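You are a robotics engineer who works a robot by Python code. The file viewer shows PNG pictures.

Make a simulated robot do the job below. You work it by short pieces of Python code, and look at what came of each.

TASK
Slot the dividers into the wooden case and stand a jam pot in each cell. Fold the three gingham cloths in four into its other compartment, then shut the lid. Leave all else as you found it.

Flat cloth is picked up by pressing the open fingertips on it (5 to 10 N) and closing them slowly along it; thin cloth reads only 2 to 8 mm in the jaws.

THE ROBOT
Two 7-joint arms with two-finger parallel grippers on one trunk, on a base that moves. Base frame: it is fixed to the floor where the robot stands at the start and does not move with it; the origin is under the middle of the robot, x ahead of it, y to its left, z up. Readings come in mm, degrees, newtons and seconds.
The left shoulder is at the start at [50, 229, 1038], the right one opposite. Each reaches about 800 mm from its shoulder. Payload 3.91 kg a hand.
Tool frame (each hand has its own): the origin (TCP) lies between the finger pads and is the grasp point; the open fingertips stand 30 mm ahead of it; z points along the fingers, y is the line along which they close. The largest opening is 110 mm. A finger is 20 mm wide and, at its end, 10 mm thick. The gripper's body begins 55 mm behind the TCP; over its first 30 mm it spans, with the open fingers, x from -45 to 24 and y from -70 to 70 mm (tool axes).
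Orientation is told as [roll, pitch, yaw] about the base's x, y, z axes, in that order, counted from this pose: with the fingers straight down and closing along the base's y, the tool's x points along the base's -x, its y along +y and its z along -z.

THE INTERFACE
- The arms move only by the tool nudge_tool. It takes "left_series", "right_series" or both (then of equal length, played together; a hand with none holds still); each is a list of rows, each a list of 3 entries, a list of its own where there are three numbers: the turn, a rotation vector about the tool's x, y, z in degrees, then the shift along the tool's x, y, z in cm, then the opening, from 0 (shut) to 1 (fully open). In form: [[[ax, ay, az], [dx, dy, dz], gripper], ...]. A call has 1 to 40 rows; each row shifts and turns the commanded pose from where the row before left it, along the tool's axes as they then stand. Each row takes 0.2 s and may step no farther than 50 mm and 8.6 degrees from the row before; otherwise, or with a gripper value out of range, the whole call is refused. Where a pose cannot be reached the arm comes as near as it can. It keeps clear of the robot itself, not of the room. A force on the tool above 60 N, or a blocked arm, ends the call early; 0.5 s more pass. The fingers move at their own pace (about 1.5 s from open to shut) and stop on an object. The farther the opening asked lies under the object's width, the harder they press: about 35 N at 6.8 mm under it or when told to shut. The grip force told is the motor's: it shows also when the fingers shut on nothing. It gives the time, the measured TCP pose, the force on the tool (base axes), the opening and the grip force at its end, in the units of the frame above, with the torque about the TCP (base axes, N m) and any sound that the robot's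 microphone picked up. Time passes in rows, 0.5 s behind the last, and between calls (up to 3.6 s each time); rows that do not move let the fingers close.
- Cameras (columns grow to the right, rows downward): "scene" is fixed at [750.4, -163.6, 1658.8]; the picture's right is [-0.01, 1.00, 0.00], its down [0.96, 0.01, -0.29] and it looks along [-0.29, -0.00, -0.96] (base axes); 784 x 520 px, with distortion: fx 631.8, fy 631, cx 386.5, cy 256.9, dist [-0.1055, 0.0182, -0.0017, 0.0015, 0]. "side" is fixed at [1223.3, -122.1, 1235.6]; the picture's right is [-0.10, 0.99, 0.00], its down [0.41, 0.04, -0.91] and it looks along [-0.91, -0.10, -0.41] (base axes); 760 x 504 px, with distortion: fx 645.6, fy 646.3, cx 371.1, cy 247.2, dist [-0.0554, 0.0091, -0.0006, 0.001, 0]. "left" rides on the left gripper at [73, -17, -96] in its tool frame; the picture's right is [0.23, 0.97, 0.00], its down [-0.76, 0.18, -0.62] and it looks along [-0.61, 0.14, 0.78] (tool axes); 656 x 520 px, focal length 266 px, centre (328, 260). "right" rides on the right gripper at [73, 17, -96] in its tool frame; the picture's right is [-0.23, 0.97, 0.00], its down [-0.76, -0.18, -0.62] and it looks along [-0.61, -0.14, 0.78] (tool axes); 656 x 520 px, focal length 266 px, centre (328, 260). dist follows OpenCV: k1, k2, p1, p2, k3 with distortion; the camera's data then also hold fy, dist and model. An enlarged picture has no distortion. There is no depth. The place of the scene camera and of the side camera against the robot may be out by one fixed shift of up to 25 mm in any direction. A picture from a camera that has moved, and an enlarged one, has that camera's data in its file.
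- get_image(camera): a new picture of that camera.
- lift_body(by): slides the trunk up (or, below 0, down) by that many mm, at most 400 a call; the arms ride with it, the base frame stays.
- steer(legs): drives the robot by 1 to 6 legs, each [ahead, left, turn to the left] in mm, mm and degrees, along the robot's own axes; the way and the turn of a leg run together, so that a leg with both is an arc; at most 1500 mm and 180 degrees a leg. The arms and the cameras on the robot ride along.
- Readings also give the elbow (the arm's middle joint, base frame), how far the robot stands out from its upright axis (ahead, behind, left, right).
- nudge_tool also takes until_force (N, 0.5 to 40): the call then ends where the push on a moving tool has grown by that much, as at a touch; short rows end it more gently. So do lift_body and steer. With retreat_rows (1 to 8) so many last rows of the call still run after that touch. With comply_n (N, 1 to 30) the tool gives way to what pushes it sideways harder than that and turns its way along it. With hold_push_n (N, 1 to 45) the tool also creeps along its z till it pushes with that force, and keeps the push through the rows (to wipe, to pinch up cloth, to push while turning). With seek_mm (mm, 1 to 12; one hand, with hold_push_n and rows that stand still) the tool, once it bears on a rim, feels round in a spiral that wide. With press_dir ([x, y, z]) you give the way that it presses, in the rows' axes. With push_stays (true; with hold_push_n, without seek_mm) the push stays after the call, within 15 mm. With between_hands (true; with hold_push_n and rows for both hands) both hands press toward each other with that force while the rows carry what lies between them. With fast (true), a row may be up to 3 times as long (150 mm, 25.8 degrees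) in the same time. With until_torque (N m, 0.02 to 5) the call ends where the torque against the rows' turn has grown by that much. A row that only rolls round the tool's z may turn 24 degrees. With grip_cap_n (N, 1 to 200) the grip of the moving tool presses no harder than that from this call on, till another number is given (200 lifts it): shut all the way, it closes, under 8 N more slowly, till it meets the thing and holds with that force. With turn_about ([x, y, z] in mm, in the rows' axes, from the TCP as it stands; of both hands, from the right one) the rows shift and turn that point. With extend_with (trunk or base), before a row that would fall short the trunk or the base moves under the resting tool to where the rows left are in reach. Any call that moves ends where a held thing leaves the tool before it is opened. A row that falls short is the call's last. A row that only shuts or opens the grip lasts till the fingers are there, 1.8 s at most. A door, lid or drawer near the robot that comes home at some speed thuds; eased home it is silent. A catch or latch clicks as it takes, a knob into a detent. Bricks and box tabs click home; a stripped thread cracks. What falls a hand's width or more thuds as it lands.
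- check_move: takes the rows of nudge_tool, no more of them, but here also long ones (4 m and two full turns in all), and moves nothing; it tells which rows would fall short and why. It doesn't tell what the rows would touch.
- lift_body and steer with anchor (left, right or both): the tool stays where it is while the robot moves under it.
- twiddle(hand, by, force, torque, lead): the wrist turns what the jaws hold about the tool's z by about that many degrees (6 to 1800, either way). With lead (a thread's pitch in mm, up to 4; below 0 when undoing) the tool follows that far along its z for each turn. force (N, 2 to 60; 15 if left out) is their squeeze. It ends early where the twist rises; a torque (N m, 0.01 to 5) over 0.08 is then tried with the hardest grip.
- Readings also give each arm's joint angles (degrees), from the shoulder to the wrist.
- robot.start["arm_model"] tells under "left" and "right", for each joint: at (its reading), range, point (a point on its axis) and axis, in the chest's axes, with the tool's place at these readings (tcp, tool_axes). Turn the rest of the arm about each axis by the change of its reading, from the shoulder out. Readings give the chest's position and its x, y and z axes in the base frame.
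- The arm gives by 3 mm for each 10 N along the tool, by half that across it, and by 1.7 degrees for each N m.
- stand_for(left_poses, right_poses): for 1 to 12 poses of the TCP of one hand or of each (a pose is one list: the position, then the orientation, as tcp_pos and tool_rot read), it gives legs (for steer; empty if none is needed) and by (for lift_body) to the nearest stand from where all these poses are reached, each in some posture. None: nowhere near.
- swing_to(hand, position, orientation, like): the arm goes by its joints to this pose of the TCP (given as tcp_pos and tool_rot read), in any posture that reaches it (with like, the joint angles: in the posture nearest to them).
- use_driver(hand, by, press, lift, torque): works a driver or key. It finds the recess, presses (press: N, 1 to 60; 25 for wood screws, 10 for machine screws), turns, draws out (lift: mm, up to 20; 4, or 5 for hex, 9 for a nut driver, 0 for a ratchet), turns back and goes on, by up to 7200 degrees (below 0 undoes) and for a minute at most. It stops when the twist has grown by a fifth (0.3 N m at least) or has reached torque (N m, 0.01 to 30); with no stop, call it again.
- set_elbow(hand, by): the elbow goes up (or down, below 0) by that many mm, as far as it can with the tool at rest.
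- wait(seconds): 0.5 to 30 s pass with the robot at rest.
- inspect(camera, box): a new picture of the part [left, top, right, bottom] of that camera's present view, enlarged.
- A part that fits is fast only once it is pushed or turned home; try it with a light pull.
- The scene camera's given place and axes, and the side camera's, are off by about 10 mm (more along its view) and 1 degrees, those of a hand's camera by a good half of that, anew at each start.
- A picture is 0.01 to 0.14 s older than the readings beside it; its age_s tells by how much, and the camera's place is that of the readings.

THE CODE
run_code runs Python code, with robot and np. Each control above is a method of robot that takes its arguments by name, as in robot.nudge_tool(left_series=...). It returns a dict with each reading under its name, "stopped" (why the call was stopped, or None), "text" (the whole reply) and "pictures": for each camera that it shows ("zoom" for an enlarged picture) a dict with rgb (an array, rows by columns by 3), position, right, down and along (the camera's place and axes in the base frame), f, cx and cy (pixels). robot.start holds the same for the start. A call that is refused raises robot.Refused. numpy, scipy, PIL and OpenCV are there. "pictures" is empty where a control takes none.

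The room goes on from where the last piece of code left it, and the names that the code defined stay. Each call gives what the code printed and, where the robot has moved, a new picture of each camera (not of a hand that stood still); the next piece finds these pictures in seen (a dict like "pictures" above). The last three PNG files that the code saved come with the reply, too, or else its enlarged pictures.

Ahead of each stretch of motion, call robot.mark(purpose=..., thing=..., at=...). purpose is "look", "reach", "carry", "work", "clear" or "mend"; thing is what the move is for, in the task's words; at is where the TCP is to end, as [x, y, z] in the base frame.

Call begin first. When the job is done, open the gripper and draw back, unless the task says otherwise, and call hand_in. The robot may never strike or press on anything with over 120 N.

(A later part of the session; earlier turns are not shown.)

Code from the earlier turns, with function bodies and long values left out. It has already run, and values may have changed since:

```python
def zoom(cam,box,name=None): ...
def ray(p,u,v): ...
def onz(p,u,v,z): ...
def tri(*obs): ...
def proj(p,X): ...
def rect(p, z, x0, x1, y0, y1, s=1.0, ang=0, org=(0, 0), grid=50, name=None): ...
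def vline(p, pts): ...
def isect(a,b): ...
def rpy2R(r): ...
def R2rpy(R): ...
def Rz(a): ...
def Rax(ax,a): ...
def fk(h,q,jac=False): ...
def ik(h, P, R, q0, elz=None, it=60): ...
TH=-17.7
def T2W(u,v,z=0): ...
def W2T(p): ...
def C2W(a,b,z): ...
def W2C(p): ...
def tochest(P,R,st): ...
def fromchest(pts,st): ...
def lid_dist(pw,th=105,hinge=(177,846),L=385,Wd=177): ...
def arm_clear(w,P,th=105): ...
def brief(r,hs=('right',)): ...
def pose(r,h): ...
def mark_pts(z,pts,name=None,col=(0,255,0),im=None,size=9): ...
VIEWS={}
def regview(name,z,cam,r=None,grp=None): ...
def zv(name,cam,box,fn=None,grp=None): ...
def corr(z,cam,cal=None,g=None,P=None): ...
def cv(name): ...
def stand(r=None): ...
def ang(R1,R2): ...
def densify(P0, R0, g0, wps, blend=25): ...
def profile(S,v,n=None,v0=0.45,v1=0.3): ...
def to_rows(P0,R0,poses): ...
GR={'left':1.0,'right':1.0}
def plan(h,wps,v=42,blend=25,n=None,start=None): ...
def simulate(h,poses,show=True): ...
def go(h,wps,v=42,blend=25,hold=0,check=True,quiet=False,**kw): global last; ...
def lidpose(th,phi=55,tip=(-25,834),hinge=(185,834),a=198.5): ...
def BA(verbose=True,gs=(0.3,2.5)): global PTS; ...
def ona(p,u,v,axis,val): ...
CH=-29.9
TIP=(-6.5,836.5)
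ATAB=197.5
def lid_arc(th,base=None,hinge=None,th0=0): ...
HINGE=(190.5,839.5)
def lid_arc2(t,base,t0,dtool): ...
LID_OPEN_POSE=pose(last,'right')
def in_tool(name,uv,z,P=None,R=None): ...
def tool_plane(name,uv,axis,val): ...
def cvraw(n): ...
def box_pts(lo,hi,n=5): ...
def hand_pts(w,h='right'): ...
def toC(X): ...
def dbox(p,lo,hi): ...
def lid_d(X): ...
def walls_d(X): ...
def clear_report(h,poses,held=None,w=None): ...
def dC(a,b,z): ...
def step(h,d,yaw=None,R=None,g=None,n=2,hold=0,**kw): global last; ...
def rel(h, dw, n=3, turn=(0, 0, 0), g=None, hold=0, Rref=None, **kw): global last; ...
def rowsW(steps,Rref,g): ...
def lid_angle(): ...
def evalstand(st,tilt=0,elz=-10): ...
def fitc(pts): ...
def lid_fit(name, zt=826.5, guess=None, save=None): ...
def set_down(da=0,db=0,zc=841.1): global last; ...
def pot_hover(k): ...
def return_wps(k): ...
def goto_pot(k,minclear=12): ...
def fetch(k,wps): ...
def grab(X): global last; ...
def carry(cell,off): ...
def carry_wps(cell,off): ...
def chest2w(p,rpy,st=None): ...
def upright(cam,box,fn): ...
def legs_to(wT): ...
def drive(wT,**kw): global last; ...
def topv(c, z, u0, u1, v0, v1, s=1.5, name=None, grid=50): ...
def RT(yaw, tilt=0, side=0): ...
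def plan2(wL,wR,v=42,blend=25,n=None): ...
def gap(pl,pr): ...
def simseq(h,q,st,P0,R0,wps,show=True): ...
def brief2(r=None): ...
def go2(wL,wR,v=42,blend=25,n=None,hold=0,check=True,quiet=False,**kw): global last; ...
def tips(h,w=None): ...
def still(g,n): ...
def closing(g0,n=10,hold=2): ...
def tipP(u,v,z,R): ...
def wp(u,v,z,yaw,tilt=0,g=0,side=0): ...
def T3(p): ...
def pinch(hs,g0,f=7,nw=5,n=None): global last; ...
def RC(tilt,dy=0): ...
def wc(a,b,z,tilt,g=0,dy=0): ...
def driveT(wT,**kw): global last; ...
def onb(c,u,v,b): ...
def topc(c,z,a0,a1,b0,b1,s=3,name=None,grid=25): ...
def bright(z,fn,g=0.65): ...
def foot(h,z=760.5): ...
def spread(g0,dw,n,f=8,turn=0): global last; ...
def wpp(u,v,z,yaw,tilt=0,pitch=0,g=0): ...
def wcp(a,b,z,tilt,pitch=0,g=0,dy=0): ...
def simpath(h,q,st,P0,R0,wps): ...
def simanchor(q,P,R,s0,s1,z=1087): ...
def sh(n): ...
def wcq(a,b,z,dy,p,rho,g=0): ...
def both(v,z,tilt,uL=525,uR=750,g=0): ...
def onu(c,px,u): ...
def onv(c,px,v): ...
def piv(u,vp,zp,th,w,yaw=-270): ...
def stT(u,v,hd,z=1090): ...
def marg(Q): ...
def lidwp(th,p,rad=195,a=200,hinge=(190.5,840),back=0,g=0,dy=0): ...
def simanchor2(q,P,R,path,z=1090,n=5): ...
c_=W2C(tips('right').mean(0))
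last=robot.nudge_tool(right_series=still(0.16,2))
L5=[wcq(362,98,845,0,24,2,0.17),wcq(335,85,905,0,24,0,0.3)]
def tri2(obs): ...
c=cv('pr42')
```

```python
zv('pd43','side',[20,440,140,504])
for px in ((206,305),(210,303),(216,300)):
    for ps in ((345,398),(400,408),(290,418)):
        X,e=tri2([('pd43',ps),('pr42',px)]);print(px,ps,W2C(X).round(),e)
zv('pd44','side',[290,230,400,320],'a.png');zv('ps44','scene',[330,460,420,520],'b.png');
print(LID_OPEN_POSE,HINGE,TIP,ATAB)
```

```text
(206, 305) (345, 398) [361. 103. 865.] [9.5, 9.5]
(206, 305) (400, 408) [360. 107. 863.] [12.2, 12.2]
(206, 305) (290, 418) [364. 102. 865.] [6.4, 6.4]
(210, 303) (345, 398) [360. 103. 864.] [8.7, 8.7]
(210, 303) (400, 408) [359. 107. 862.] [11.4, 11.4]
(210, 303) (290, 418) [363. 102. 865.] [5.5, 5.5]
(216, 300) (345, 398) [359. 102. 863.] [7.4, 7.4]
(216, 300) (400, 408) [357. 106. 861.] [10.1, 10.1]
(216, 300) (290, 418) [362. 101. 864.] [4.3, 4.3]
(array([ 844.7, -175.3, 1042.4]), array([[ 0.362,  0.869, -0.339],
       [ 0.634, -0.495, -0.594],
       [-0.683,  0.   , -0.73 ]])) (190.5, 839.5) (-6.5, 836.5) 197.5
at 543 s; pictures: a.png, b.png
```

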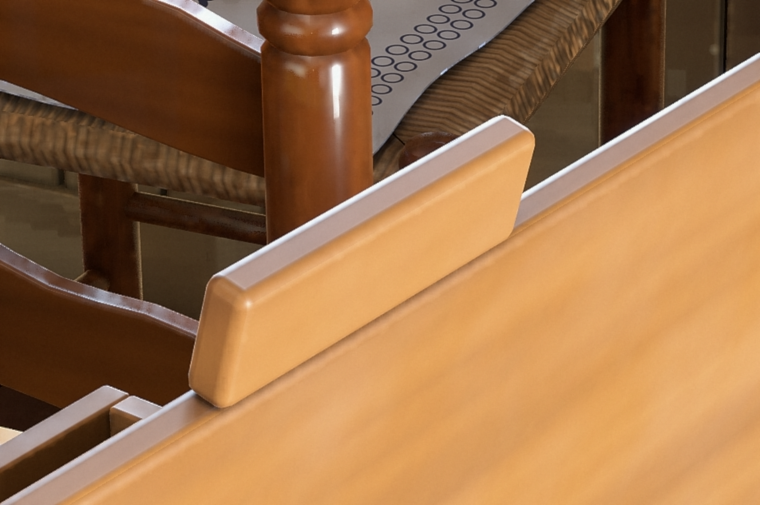

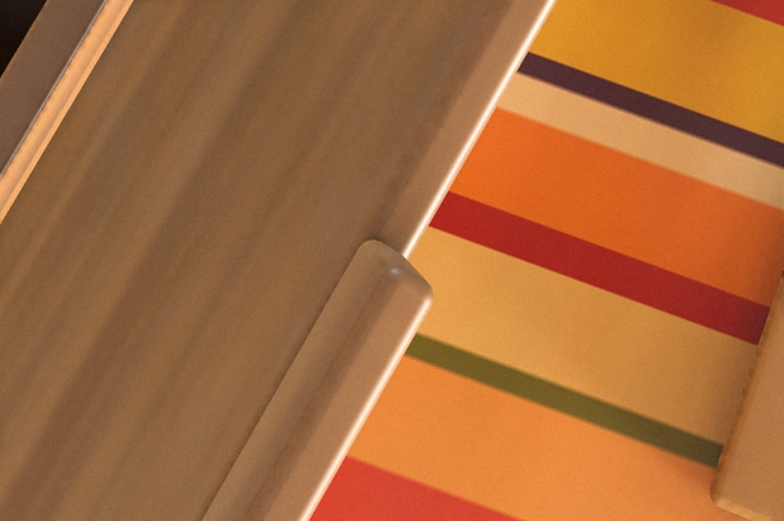

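```python
print('foldfront in side zoom',proj(cv('pd43'),np.array([C2W(369-9,49,802)])))
# tab corners: outer top corner at far (-a) end
X,e=tri2([('pd44',(530,133)),('ps44',(431,297))]);print('tab -a end outer top',W2C(X).round(1),e)
X,e=tri2([('pd44',(502,117)),('ps44',(398,268))]);print('tab -a end inner top',W2C(X).round(1),e)
q0=np.array(last['right_joint angles']);P0,R0=pose(last,'right')
for p0 in (15,20,25,30):
    pre=[wcq(270,120,985,0,50,0,0.6),lidwp(105.5,p0,back=45,g=0.8)]
    Lw=pre+[lidwp(105.5,p0,g=0.8)]+[lidwp(t,p0+(35-p0)*(105.5-t)/105.5) for t in (90,70,50,30,10,0)]
    q3,e3,Q3=simpath('right',q0,stand(),P0,R0,Lw);print('lid',p0,round(e3,1),marg(Q3),q3.round())
    rows,poses=plan('right',Lw[:3],30,20);print(robot.check_move(right_series=rows)['text'],[int(lid_d(p[0]+hand_pts(p[2]*110,'right')@p[1].T).min()) for p in poses])
```

```text
foldfront in side zoom [[151.139 587.635]]
tab -a end outer top [ 163.6  247.7 1030.4] [0.5, 0.5]
tab -a end inner top [ 162.9  242.8 1031.1] [0.4, 0.4]
lid 15 0.0 [87. 48. 59. 23.  1. 38. 39.] [  65.   90.  -88.  100. -153.   72.  -74.]
every row is in reach [109, 107, 105, 103, 101, 95, 81, 67, 53, 39, 17, 4, 4]
lid 20 0.0 [83. 48. 59. 15.  8. 38. 39.] [  65.   90.  -88.  100. -153.   72.  -74.]
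every row is in reach [109, 107, 105, 103, 101, 91, 74, 57, 40, 18, 3, 4]
lid 25 5.7 [81. 48. 60. 15. 11. 39. 37.] [  64.   90.  -87.  100. -153.   72.  -74.]
right hand would fall short: row 13 (row 13: the arm is stretched; short by 7.0 mm and 0.0 degrees; no clear posture reaches the last pose from here; it does with the base 100.0 mm ahead and 0.0 to the left; with extend_with the robot looks for a place from which the rows are in reach) [109, 107, 105, 103, 102, 97, 83, 68, 52, 36, 16, 4, 3]
lid 30 17.5 [78. 48. 68. 17. 11. 39. 30.] [  55.   90.  -79.  100. -153.   72.  -74.]
right hand would fall short: row 12, 13 (row 12: the arm is stretched; short by 11.0 mm and 0.0 degrees; no clear posture reaches the last pose from here; it does with the base 0.0 mm ahead and -100.0 to the left; with extend_with the robot looks for a place from which the rows are in reach) [109, 107, 105, 103, 102, 96, 82, 67, 51, 36, 15, 3, 3]
at 543 s; pictures: scene, side
```

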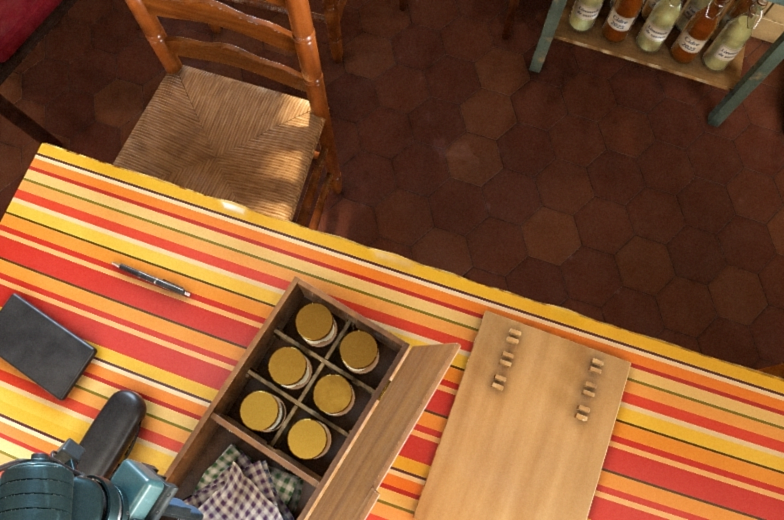

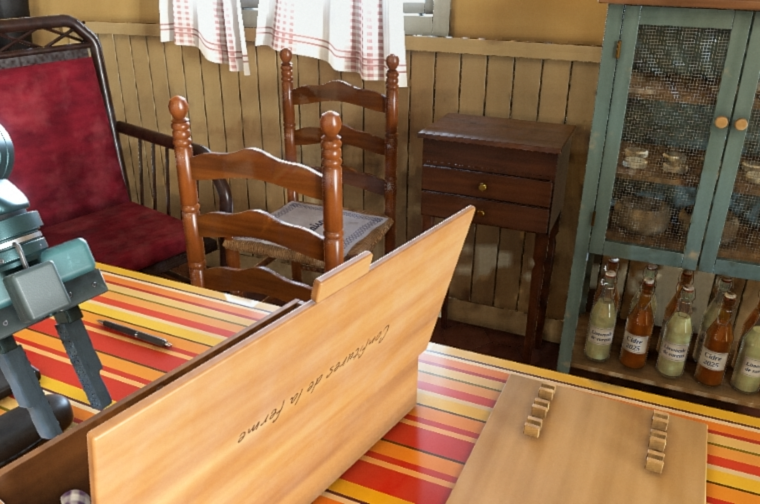

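```python
c=cv('pd43');o,d=ray(c,345,398);oc=W2C(o);dc=Rz(-CH)@d
for b_ in (20,30,40,50,60,70): print(b_,(oc+dc*(b_-oc[1])/dc[1]).round())
for nm,o in (('topfront wave',[('pr41',(352,91)),('pr42',(300,72))]),('low front',[('pr41',(243,11)),('pr42',(201,21))]),('low wave',[('pr41',(335,29)),('pr42',(270,31))])):
    X,e=tri2(o);print(nm,W2C(X).round(),e,proj(cv('pd43'),np.array([X-Rz(CH)@[9,2,0]])).round())
zv('pr45','right',[230,0,400,200],'b.png');bright(VIEWS['pr45']['z'],'b.png',0.7)
```

```text
20 [318.  20. 785.]
30 [322.  30. 794.]
40 [326.  40. 803.]
50 [330.  50. 812.]
60 [334.  60. 822.]
70 [338.  70. 831.]
topfront wave [312.  66. 776.] [0.3, 0.3] [[615. 509.]]
low front [345.  31. 798.] [0.2, 0.2] [[248. 431.]]
low wave [321.  45. 785.] [0.2, 0.2] [[466. 439.]]
at 543 s; pictures: b.png
```

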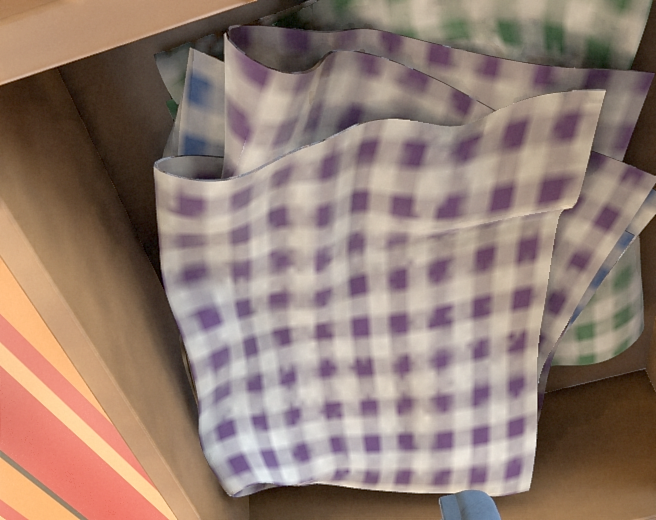

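```python
pre=[wcq(275,115,985,0,50,0,0.6),lidwp(105.5,17,rad=196,a=201,back=40,g=0.76)]
robot.mark(purpose='reach',thing='lid of the wooden case',at=[float(x) for x in lidwp(105.5,17,rad=196,a=201)[0]])
r=go('right',pre,v=32,blend=30,hold=2,quiet=True)
brief2();print(W2C(tips('right').mean(0)))
zv('pr46','right',[200,120,460,326],'b.png');zv('pd46','side',[200,190,400,330],'a.png');zv('ps46','scene',[270,430,420,520],'c.png');
```

```text
t=545.6 stopped=None baseT=[ 312.4 -349.8] hd=150.9 chestz=1092.0
 left: T=[-100.4 -380.1  922.8] tip=[-102.6 -379.   892.9] z=[-0.075, 0.039, -0.996] x=[-0.932, -0.358, 0.056] F=[ 0.1 -0.9 -0.3] w=38.1 g=0.1
    q=[87.5, 64.1, -82.7, 132.8, -91.8, 92.8, 118.5] elb=[-108. -686. 1088.]
 right: T=[ 337.9  616.2 1045.5] tip=[ 343.8  644.2 1036.6] z=[0.198, 0.934, -0.297] x=[-0.054, -0.292, -0.955] F=[ 0.1 -0.2 -0.2] w=84.0 g=0.1
    q=[78.8, 76.6, -71.0, 49.8, -160.1, 49.8, -112.2] elb=[ 448.  178. 1081.]
  right joints allow a turn about the tool's z of: [290.0, -60.0] | stops so far: 3
[ 199.814  212.36  1036.581]
at 546 s; pictures: scene, right, side, b.png, a.png, c.png
```

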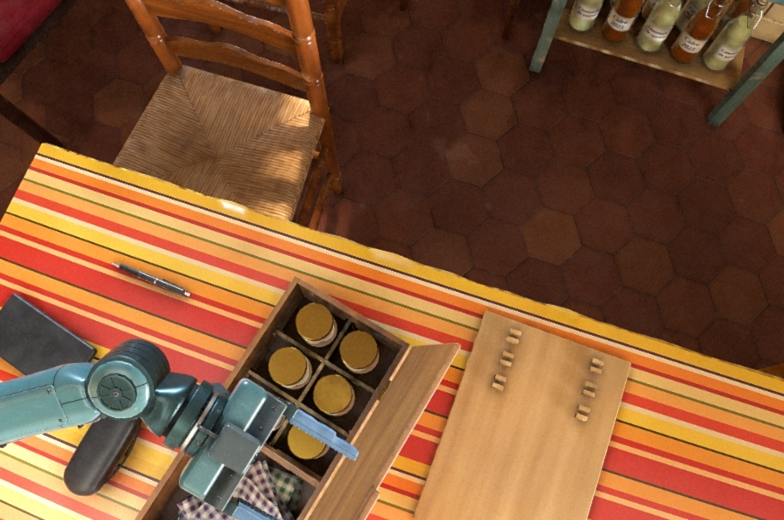

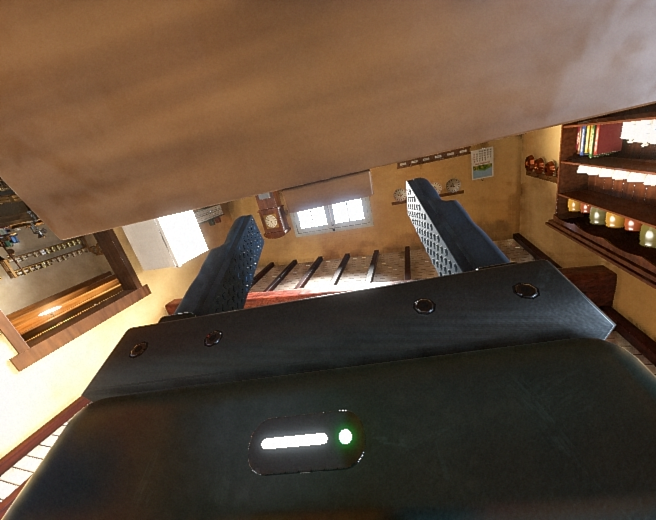

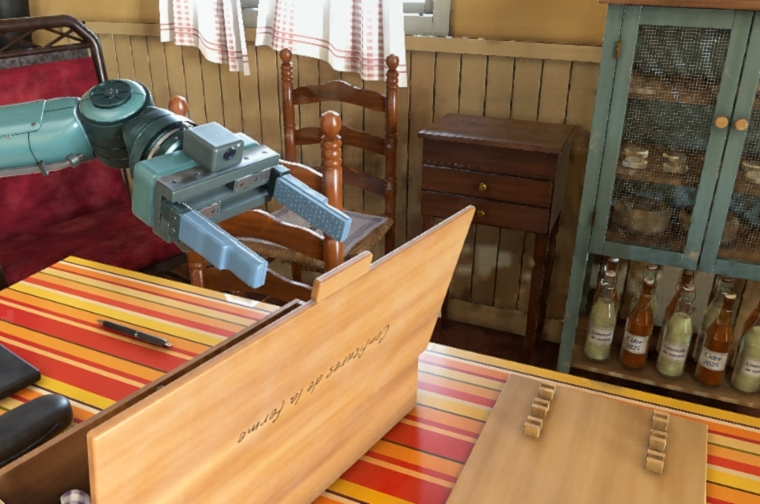

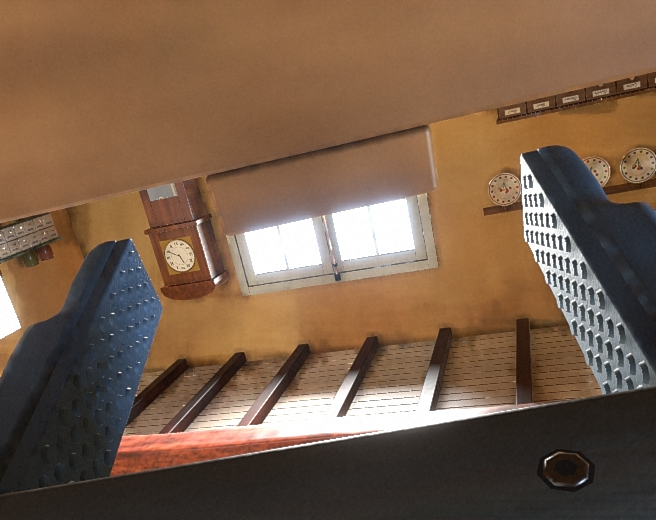

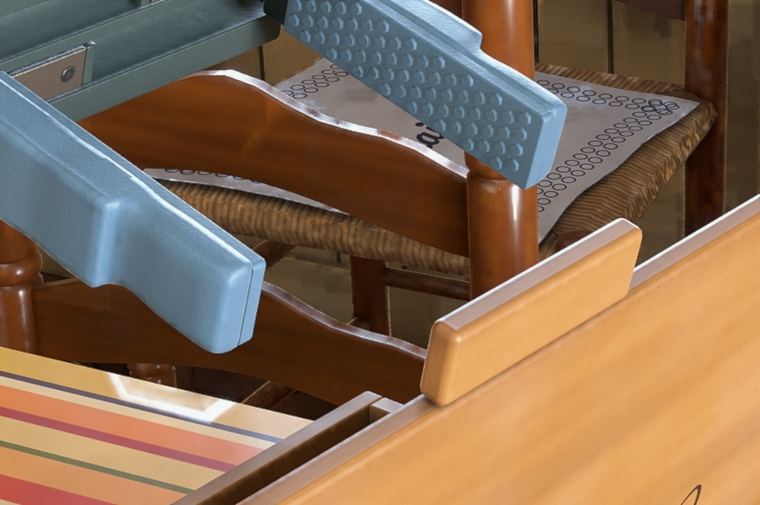

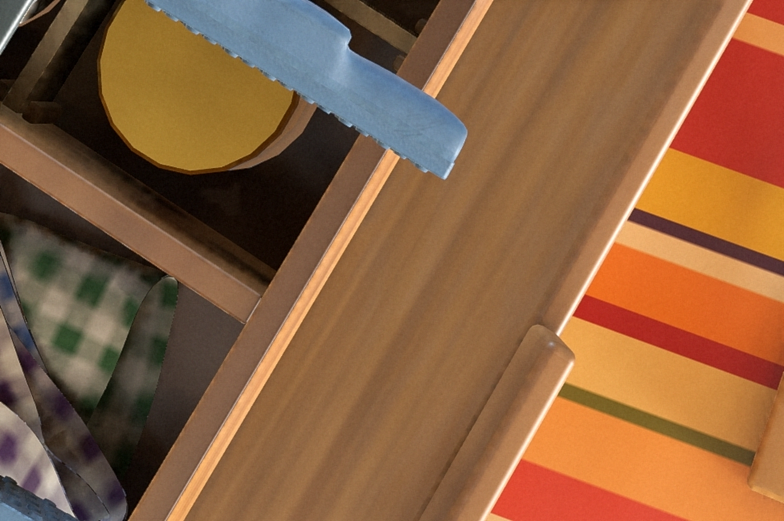

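```python
X,e=tri2([('pd46',(549,108)),('ps46',(444,178))]);print('finger inner top tip true',W2C(X).round(1),e)
P,R=pose(last,'right');w=last['right_grip_width']
for s in(-1,1):
    print('told',W2C(P+R@[-9,s*w/2,30]).round(1))
X,e=tri2([('pd46',(639,231)),('ps46',(574,356))]);print('tab outer top -a end',W2C(X).round(1),e)
X,e=tri2([('pd46',(621,218)),('ps46',(549,332))]);print('tab inner top -a end',W2C(X).round(1),e)
c=cv('pr46')
def onb(c,px,b_):
    o,d=ray(c,*px);oc=W2C(o);dc=Rz(-CH)@d;return oc+dc*(b_-oc[1])/dc[1]
for b_ in (232,238,244):
    print(b_,[onb(c,p,b_).round(1).tolist() for p in ((206,176),(430,125))],[onb(c,p,b_+4.8).round(1).tolist() for p in ((224,236),(437,190))])
```

```text
finger inner top tip true [ 147.8  211.2 1043.2] [1.3, 1.3]
told [ 241.7  215.3 1045.5]
told [ 157.7  214.8 1044.9]
tab outer top -a end [ 163.1  247.4 1029.8] [0.5, 0.5]
tab inner top -a end [ 161.7  241.5 1030.5] [0.7, 0.7]
232 [[228.2, 232.0, 1019.2], [173.5, 232.0, 1018.8]] [[228.9, 236.8, 1035.0], [173.8, 236.8, 1034.5]]
238 [[229.7, 238.0, 1019.6], [173.0, 238.0, 1019.2]] [[230.4, 242.8, 1035.9], [173.3, 242.8, 1035.4]]
244 [[231.2, 244.0, 1020.0], [172.5, 244.0, 1019.5]] [[231.8, 248.8, 1036.9], [172.8, 248.8, 1036.3]]
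at 546 s; pictures: none, as the robot has not moved
```

```python
HG=(192,840);RAD=198.4
w=lidwp(105.5,16,rad=RAD,a=202.5,hinge=HG,g=0.68);print(W2C(w[0]+24*w[1][:,2]))
r=go('right',[w],v=12,blend=3,hold=2,quiet=True)
brief2();P,R=pose(last,'right');print(W2C(P+24*R[:,2]))
zv('pr47','right',[230,130,430,288],'b.png');zv('pd47','side',[270,225,400,320],'a.png');zv('ps47','scene',[330,450,420,520],'c.png');
```

```text
[ 202.5    247.429 1030.516]
t=547.1 stopped=None baseT=[ 312.4 -349.8] hd=150.9 chestz=1091.6
 left: T=[-100.4 -380.1  922.8] tip=[-102.6 -379.   892.9] z=[-0.074, 0.037, -0.997] x=[-0.933, -0.356, 0.056] F=[ 0.  -0.7 -0.4] w=38.1 g=0.1
    q=[87.5, 64.1, -82.7, 132.8, -91.8, 92.9, 118.5] elb=[-108. -686. 1088.]
 right: T=[ 348.9  655.5 1036.5] tip=[ 355.2  683.7 1028.3] z=[0.208, 0.939, -0.274] x=[-0.058, -0.268, -0.962] F=[-0.1 -0.3 -0.2] w=74.9 g=0.0
    q=[86.3, 64.3, -79.5, 21.2, -156.2, 34.1, -117.1] elb=[ 380.  186. 1085.]
  right joints allow a turn about the tool's z of: [290.0, -60.0] | stops so far: 3
[ 202.563  247.575 1029.925]
at 547 s; pictures: scene, right, side, b.png, a.png, c.png
```

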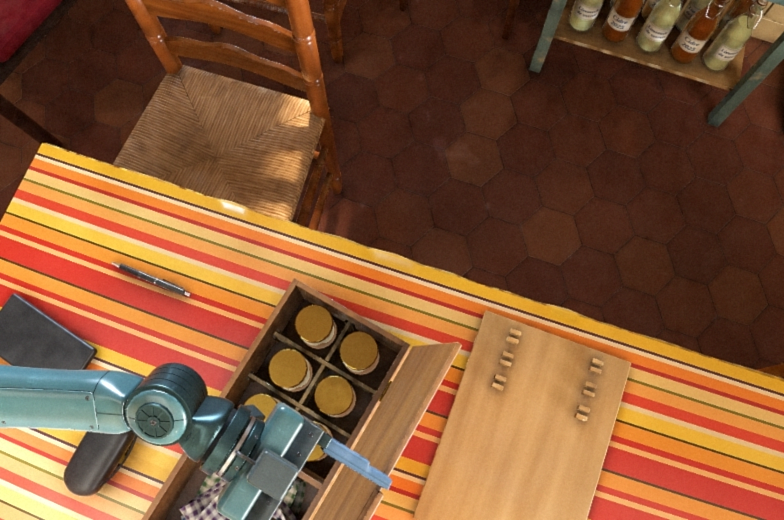

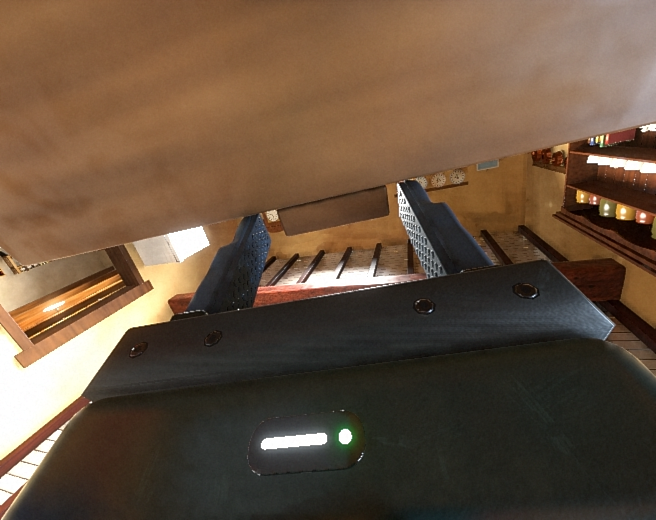

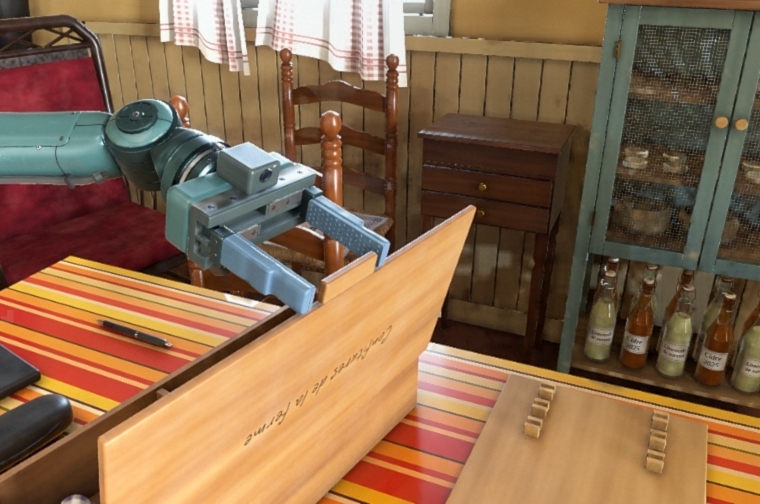

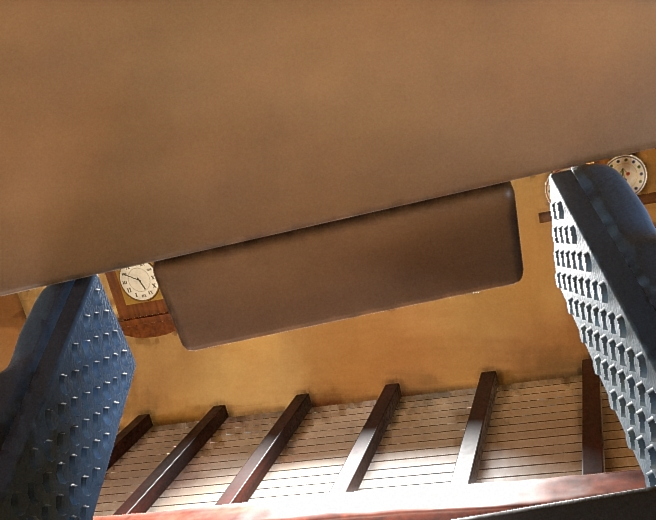

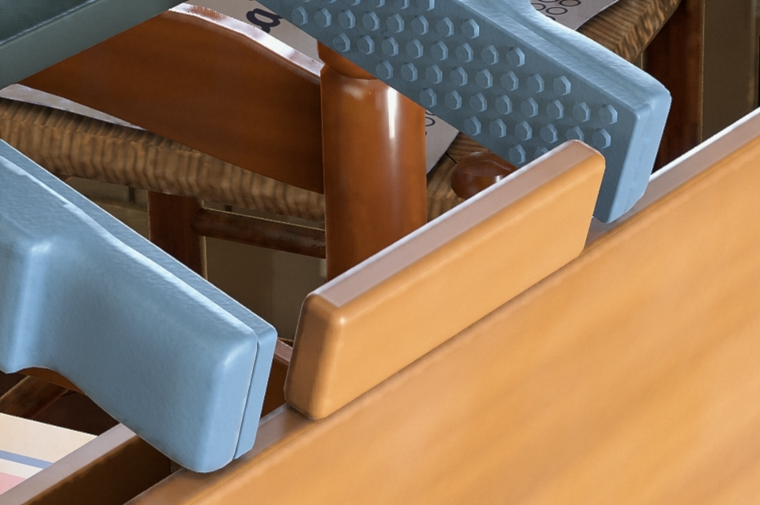

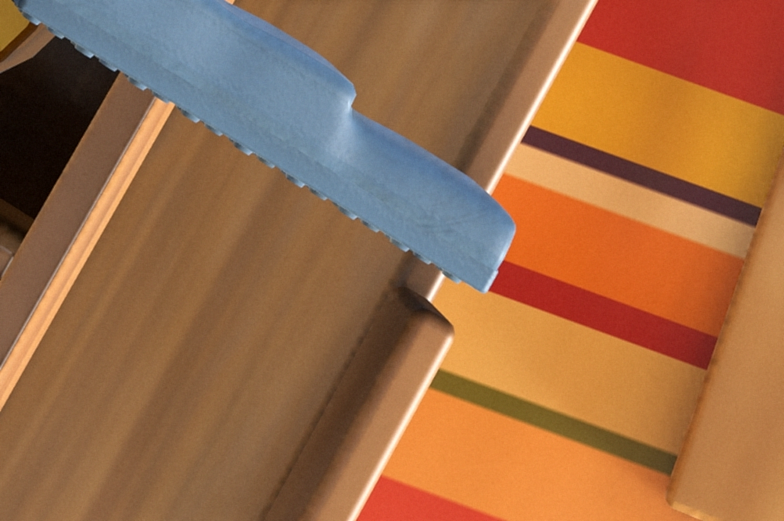

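```python
zv('ps48','scene',[130,260,480,520])
im=topc(cv('ps48'),838,-30,330,-20,210,2.2,'a.png')
zv('pd48','side',[60,380,260,504],'b.png')
X,e=tri2([('pd47',(602,153)),('ps47',(452,335))]);print('tab outer top -a end',W2C(X).round(1),e)
X,e=tri2([('pd47',(574,141)),('ps47',(424,309))]);print('tab inner top -a end',W2C(X).round(1),e)
X,e=tri2([('pd47',(646,101)),('ps47',(487,291))]);print('finger inner top tip true',W2C(X).round(1),e)
P,R=pose(last,'right');w=last['right_grip_width']
for s in(-1,1):
    print('told',W2C(P+R@[-9,s*w/2,30]).round(1),W2C(P+R@[9,s*w/2,30]).round(1))
c=cv('pr47')
for b_ in (240,246,252):
    print(b_,[onb(c,p,b_).round(1).tolist() for p in ((153,262),(511,181))],[onb(c,p,b_+4.8).round(1).tolist() for p in ((186,351),(524,281))])
print(last['text'])
```

```text
tab outer top -a end [ 162.4  251.3 1030.8] [0.6, 0.6]
tab inner top -a end [ 161.7  246.2 1031. ] [0.4, 0.4]
finger inner top tip true [ 154.7  252.6 1036.2] [1.1, 1.1]
told [ 240.   255.6 1037. ] [ 240.   250.7 1019.7]
told [ 165.1  256.  1036.9] [ 165.1  251.1 1019.6]
240 [[228.0, 240.0, 1017.4], [173.0, 240.0, 1016.8]] [[228.3, 244.8, 1033.5], [172.5, 244.8, 1033.1]]
246 [[229.7, 246.0, 1018.3], [172.3, 246.0, 1017.7]] [[230.0, 250.8, 1035.1], [171.8, 250.8, 1034.7]]
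252 [[231.5, 252.0, 1019.3], [171.6, 252.0, 1018.6]] [[231.7, 256.8, 1036.7], [171.1, 256.8, 1036.2]]
t: 547.1
left_tcp_pos: [86.8, -1061.6, 922.8]
left_tool_rot: [3.5, 3.2, 3.2]
left_force: [-0.2, -0.7, -0.4]
left_mean force: [-0.19, -0.63, -0.13]
left_moment: [0.11, -0.02, -0.01]
left_grip_width: 38.1
left_grasp_force: 0.1
left_joint angles: [87.5, 64.1, -82.7, 132.8, -91.8, 92.9, 118.5]
left_elbow: [-13.0, -1350.8, 1087.8]
right_tcp_pos: [829.7, -211.6, 1036.5]
right_tool_rot: [-0.3, -74.1, 60.1]
right_force: [-0.2, -0.2, -0.2]
right_mean force: [-0.28, -0.29, 0.17]
right_moment: [0.04, -0.02, -0.01]
right_grip_width: 74.9
right_grasp_force: 0.0
right_joint angles: [86.3, 64.3, -79.5, 21.2, -156.2, 34.1, -117.1]
right_elbow: [716.9, -668.9, 1085.0]
right joints allow a turn about the tool's z of: [290.0, -60.0]
trunk travel left (down, up): [-312.0, 191.0]
robot x, y, heading: [489.3, -1158.2, 133.2]
stands out: [520.0, 300.0, 560.0, 940.0]
chest position: [490.1, -1158.3, 1091.6]
chest axes: [[-0.6833, 0.7301, 0.0], [-0.7301, -0.6833, 0.0001], [0.0, 0.0001, 1.0]]
stops so far: 3
at 547 s; pictures: a.png, b.png
```

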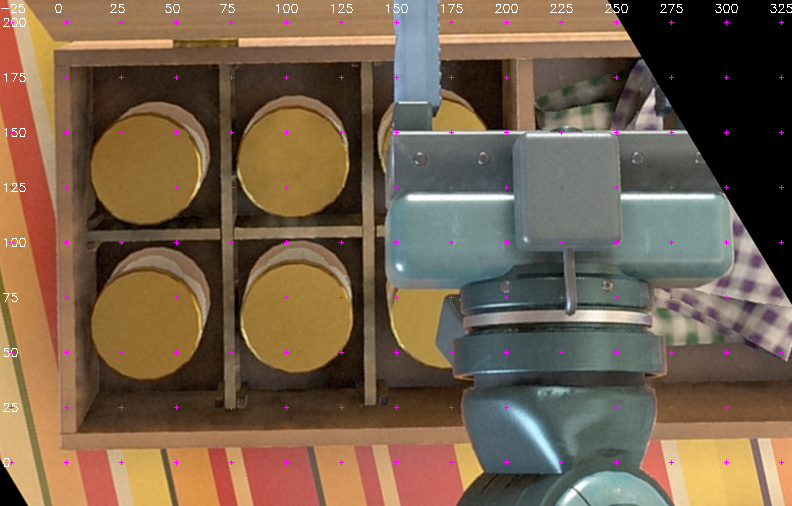

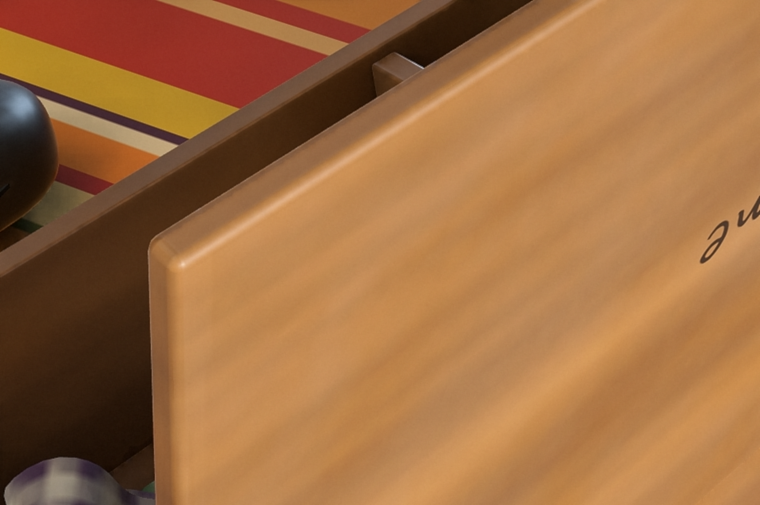

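```python
def lidw(piv,p,g=0,dy=1.2,off=(0,0,24)):
    R=Rz(CH-TH)@RT(dy)@Rax([0,1,0],-(90-p));return (np.array(piv)-R@np.array(off,float),R,g)
g=GR['right']
W=[lidw(C2W(202,248,1034),15,g),lidw(C2W(201.3,251.6,1033.2),14.5,g)]
r=go('right',W,v=3,blend=1,hold=1,quiet=True,until_force=2)
brief2();P,R=pose(last,'right');print(W2C(P+24*R[:,2]))
if r is not None and not r['stopped']:
    last=robot.nudge_tool(right_series=still(0,3),grip_cap_n=5);GR['right']=0
    brief2()
zv('pr49','right',[230,130,430,288],'b.png');zv('pd49','side',[270,225,400,320],'a.png');zv('ps49','scene',[330,450,420,520],'c.png');
```

```text
t=549.0 stopped=None baseT=[ 312.4 -349.8] hd=150.9 chestz=1091.6
 left: T=[-100.6 -380.2  922.7] tip=[-102.8 -379.   892.8] z=[-0.073, 0.039, -0.997] x=[-0.932, -0.358, 0.054] F=[-0.1 -0.9 -0.4] w=38.1 g=0.1
    q=[87.5, 64.1, -82.7, 132.8, -91.8, 92.9, 118.5] elb=[-108. -686. 1088.]
 right: T=[ 348.8  660.3 1040. ] tip=[ 354.2  688.8 1032.5] z=[0.181, 0.951, -0.25] x=[-0.049, -0.246, -0.968] F=[-0.2 -0.1  0. ] w=74.9 g=0.0
    q=[86.5, 63.3, -79.4, 18.2, -156.0, 30.2, -118.3] elb=[ 376.  185. 1086.]
  right joints allow a turn about the tool's z of: [290.0, -60.0] | stops so far: 3
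[ 200.697  252.358 1033.991]
t=550.7 stopped=None baseT=[ 312.4 -349.8] hd=150.9 chestz=1091.6
 left: T=[-100.6 -380.2  922.7] tip=[-102.7 -379.   892.8] z=[-0.072, 0.038, -0.997] x=[-0.932, -0.358, 0.054] F=[-0.2 -0.8 -0.4] w=38.1 g=0.1
    q=[87.5, 64.1, -82.7, 132.8, -91.8, 92.9, 118.5] elb=[-108. -686. 1088.]
 right: T=[ 348.2  660.3 1040.1] tip=[ 353.6  688.9 1032.6] z=[0.179, 0.951, -0.25] x=[-0.049, -0.246, -0.968] F=[-1.9  0.7  0.2] w=60.2 g=3.6
    q=[86.6, 63.2, -79.4, 18.1, -156.0, 30.1, -118.3] elb=[ 374.  185. 1086.]
  right joints allow a turn about the tool's z of: [290.0, -60.0] | stops so far: 3
at 551 s; pictures: scene, right, side, b.png, a.png, c.png
```

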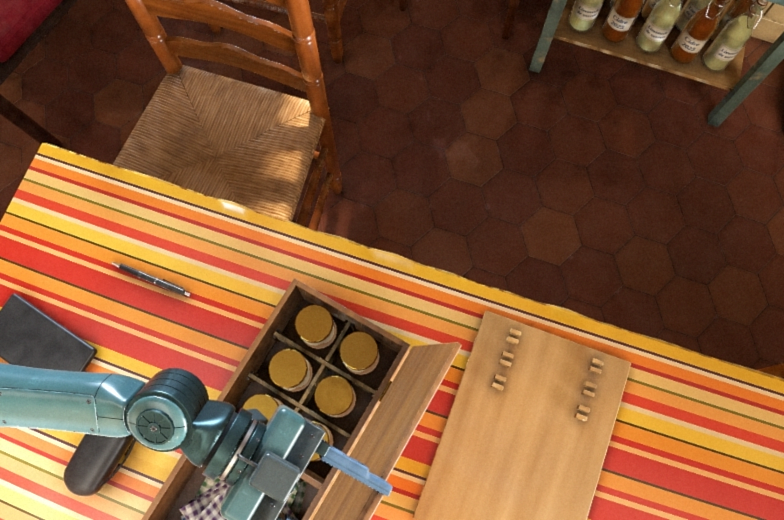

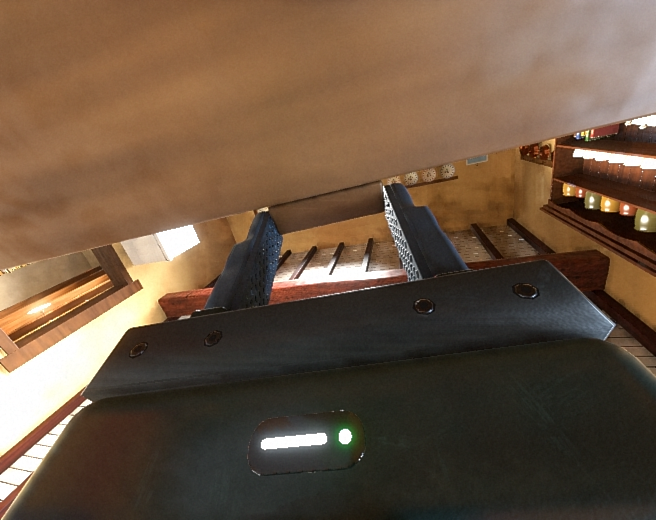

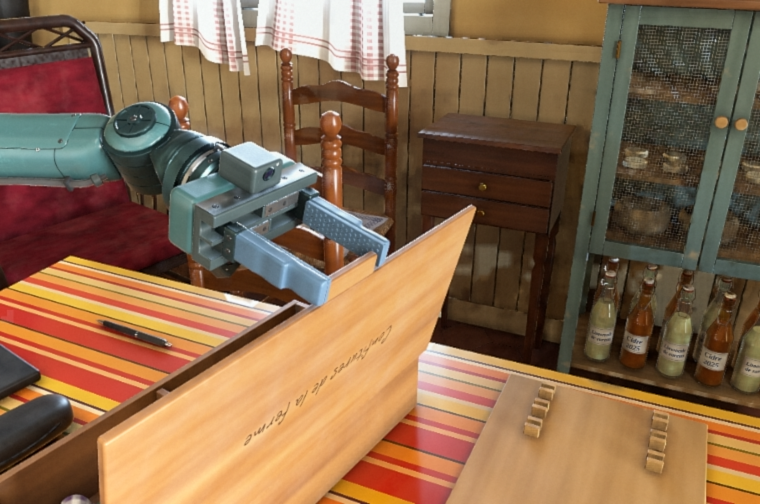

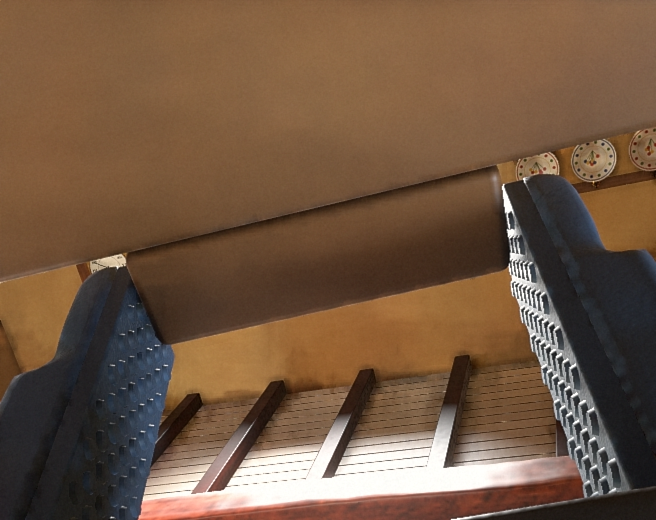

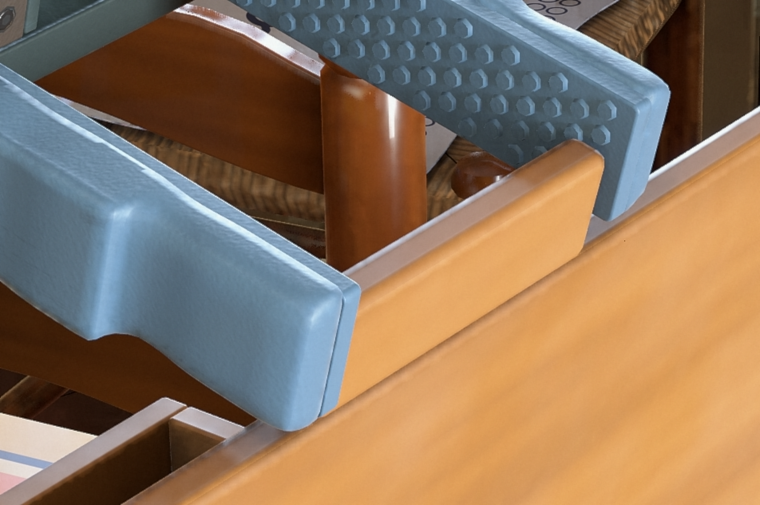

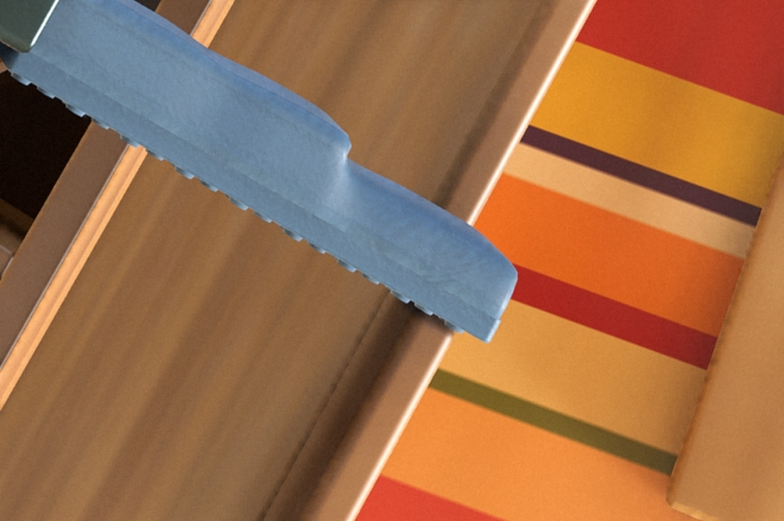

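```python
P0,R0=pose(last,'right');OFF=np.array([4.5,0,23]);C0=P0+R0@OFF
AX=Rz(CH+1.2)[:,0];Hw=C2W(W2C(C0)[0],196.5,840);Hw=Hw+AX*((C0-Hw)@AX)
rel=Rz(-CH-1.2)@(C0-Hw);TH0=np.degrees(np.arctan2(rel[2],-rel[1]));print(rel,TH0,np.linalg.norm(rel))
def arcw(t,g=0,dr=0):
    d=Rax(AX,TH0-t)@(C0-Hw);d=d*(1+dr/np.linalg.norm(d));p=14.5+(24-14.5)*(TH0-t)/TH0
    return lidw(Hw+d,p,g,off=OFF)
ARC=[arcw(t,0,0.8*(TH0-t)/TH0) for t in np.arange(100,7,-6.1)]
print([W2C(w[0]+w[1]@OFF).round().tolist() for w in ARC[::3]],W2C(arcw(0.6)[0]+arcw(0.6)[1]@OFF))
q3,e3,Q3=simpath('right',np.array(last['right_joint angles']),stand(),P0,R0,ARC+[arcw(0)]);print(round(e3,1),marg(Q3),q3.round())
w=arcw(0);X=w[0]+hand_pts(60,'right')@w[1].T;i=X[:,2].argmin();print('lowest',W2C(X[i]),np.r_[W2T(X[i])])
Xc=toC(X);m=Xc[:,2]<825;print(Xc[m].min(0),Xc[m].max(0))
rows,poses=plan('right',ARC,20,6);print(len(rows),robot.check_move(right_series=rows)['text'])
zv('ps50','scene',[0,230,330,520]);topc(cv('ps50'),775,40,420,-280,40,2,'a.png');
```

```text
[ -0.     53.675 189.985] 105.77613860872282 197.42142236864947
[[201.0, 231.0, 1034.0], [202.0, 168.0, 1036.0], [203.0, 108.0, 1017.0], [204.0, 57.0, 980.0], [205.0, 20.0, 929.0], [205.0, 1.0, 869.0]] [205.427  -0.844 842.067]
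0.0 [27. 49. 58. 35.  1. 39. 60.] [ -39.   98.    2.  101. -163.   72.  -56.]
lowest [ 211.349 -140.301  792.116] [280.539 297.075]
[ 171.07  -182.239  792.116] [ 212.21  -126.577  822.948]
19 every row is in reach
at 551 s; pictures: scene, side, a.png
```

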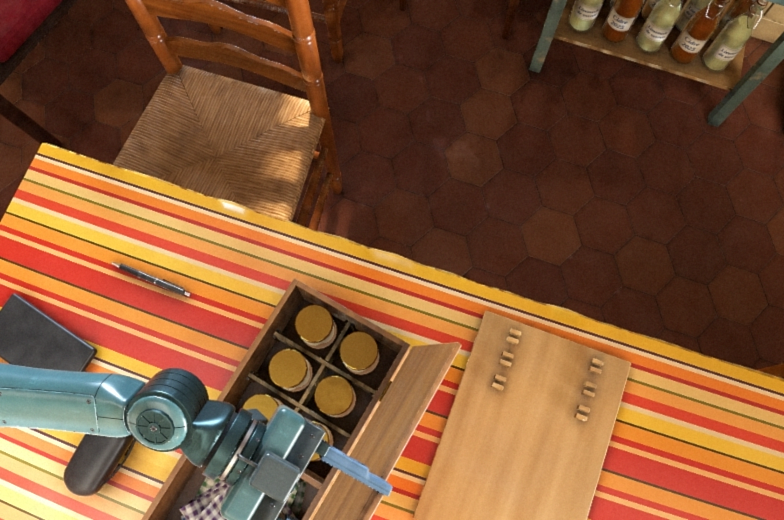

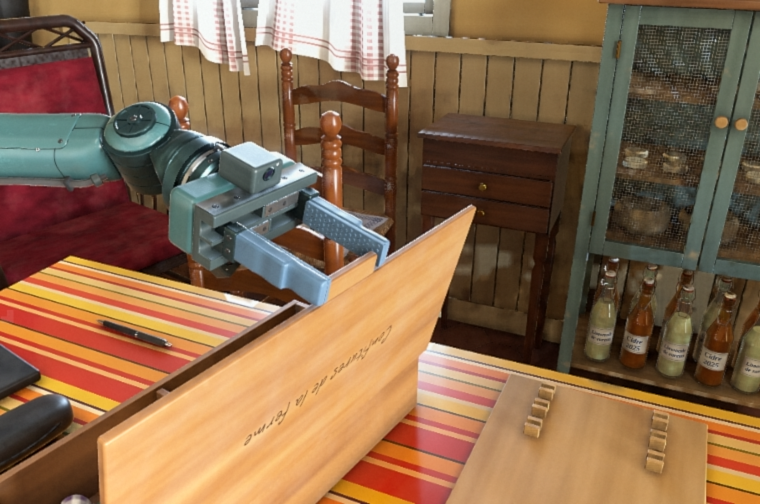

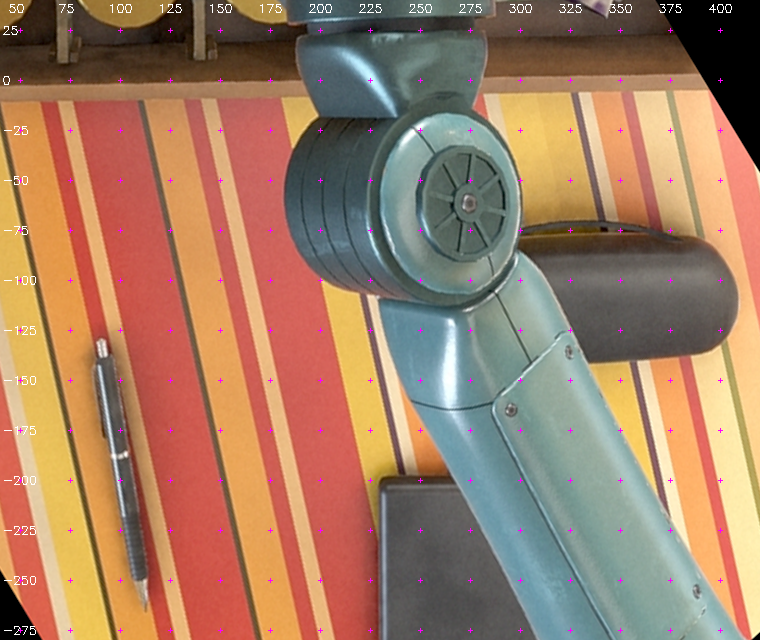

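```python
def arcw(t,prof,g=0,dr=0):
    d=Rax(AX,TH0-t)@(C0-Hw);d=d*(1+dr/np.linalg.norm(d));p=np.interp(t,prof[0],prof[1])
    return lidw(Hw+d,p,g,off=OFF)
for prof in ([[0,TH0],[35,14.5]],[[0,40,80,TH0],[32,32,27,14.5]],[[0,40,80,TH0],[28,30,28,14.5]],[[0,40,80,TH0],[35,38,30,14.5]],[[0,40,80,TH0],[30,40,32,14.5]]):
    ARC=[arcw(t,prof) for t in np.r_[np.arange(100,1,-8.),0]]
    q=np.array(last['right_joint angles']);Pp,Rp_=P0,R0;out=[]
    for w in ARC:
        q,ep,er,pts=ik('right',*tochest(w[0],w[1],stand()),q);out.append((q.round().astype(int).tolist(),round(max(ep,er),1),int(fromchest(pts,stand())[3][2])))
    print(prof);print(' j5',[o[0][4] for o in out],'\n elbow z',[o[2] for o in out],max(o[1] for o in out),out[-1][0])
```

```text
[[0, np.float64(105.77613860872282)], [35, 14.5]]
 j5 [-158, -158, -157, -156, -155, -154, -153, -153, -153, -153, -153, -153, -153, -153] 
 elbow z [1086, 1087, 1089, 1090, 1092, 1092, 1093, 1094, 1094, 1093, 1092, 1090, 1087, 1086] 0.0 [71, 91, -95, 99, -153, 69, -75]
[[0, 40, 80, np.float64(105.77613860872282)], [32, 32, 27, 14.5]]
 j5 [-155, -152, -149, -147, -147, -147, -147, -147, -148, -150, -152, -154, -156, -157] 
 elbow z [1087, 1090, 1092, 1093, 1093, 1093, 1093, 1094, 1094, 1093, 1092, 1090, 1087, 1084] 0.0 [71, 91, -96, 100, -157, 71, -72]
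[[0, 40, 80, np.float64(105.77613860872282)], [28, 30, 28, 14.5]]
 j5 [-155, -151, -148, -147, -147, -147, -148, -149, -150, -153, -156, -158, -161, -162] 
 elbow z [1087, 1091, 1093, 1093, 1093, 1093, 1093, 1094, 1094, 1093, 1092, 1089, 1085, 1082] 0.0 [70, 90, -97, 101, -162, 72, -68]
[[0, 40, 80, np.float64(105.77613860872282)], [35, 38, 30, 14.5]]
 j5 [-154, -150, -146, -144, -143, -142, -141, -140, -141, -143, -146, -149, -152, -153] 
 elbow z [1088, 1091, 1094, 1094, 1094, 1093, 1094, 1094, 1094, 1094, 1093, 1091, 1088, 1086] 0.0 [72, 91, -95, 99, -153, 69, -75]
[[0, 40, 80, np.float64(105.77613860872282)], [30, 40, 32, 14.5]]
 j5 [-153, -149, -145, -142, -141, -140, -139, -138, -139, -143, -148, -153, -158, -160] 
 elbow z [1088, 1092, 1095, 1095, 1094, 1094, 1094, 1094, 1094, 1094, 1093, 1090, 1086, 1083] 0.0 [70, 91, -97, 100, -160, 72, -70]
at 551 s; pictures: none, as the robot has not moved
```

```python
prof=[[0,60,TH0],[32,25,14.5]]
ARC=[arcw(t,prof,0,1.2*(TH0-t)/TH0) for t in np.arange(100,6,-5.8)]
robot.mark(purpose='work',thing='lid of the wooden case',at=[float(x) for x in arcw(0.6,prof)[0]])
r=go('right',ARC,v=17,blend=5,hold=1,quiet=True,grip_cap_n=8)
brief2();P,R=pose(last,'right');print(W2C(P+R@OFF))
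zv('pr51','right',[200,110,460,316],'b.png');zv('pd51','side',[40,290,340,504],'a.png');zv('ps51','scene',[130,330,330,470],'c.png');
```

```text
t=555.6 stopped=None baseT=[ 312.4 -349.8] hd=150.9 chestz=1091.4
 left: T=[-100.6 -380.1  922.6] tip=[-102.8 -379.   892.7] z=[-0.072, 0.038, -0.997] x=[-0.932, -0.358, 0.054] F=[-0.2 -0.6 -0.1] w=38.1 g=0.1
    q=[87.5, 64.1, -82.7, 132.8, -91.8, 92.9, 118.5] elb=[-108. -686. 1088.]
 right: T=[300.7 416.8 880.2] tip=[305.6 442.  864.8] z=[0.164, 0.842, -0.514] x=[-0.092, -0.505, -0.858] F=[-3.9 -0.6 -0.5] w=59.8 g=10.6
    q=[67.6, 92.4, -89.4, 102.3, -156.7, 72.9, -75.1] elb=[ 527.  149. 1089.]
  right joints allow a turn about the tool's z of: [240.0, -90.0] | stops so far: 3
[205.452  -1.631 864.528]
at 556 s; pictures: scene, right, side, b.png, a.png, c.png
```

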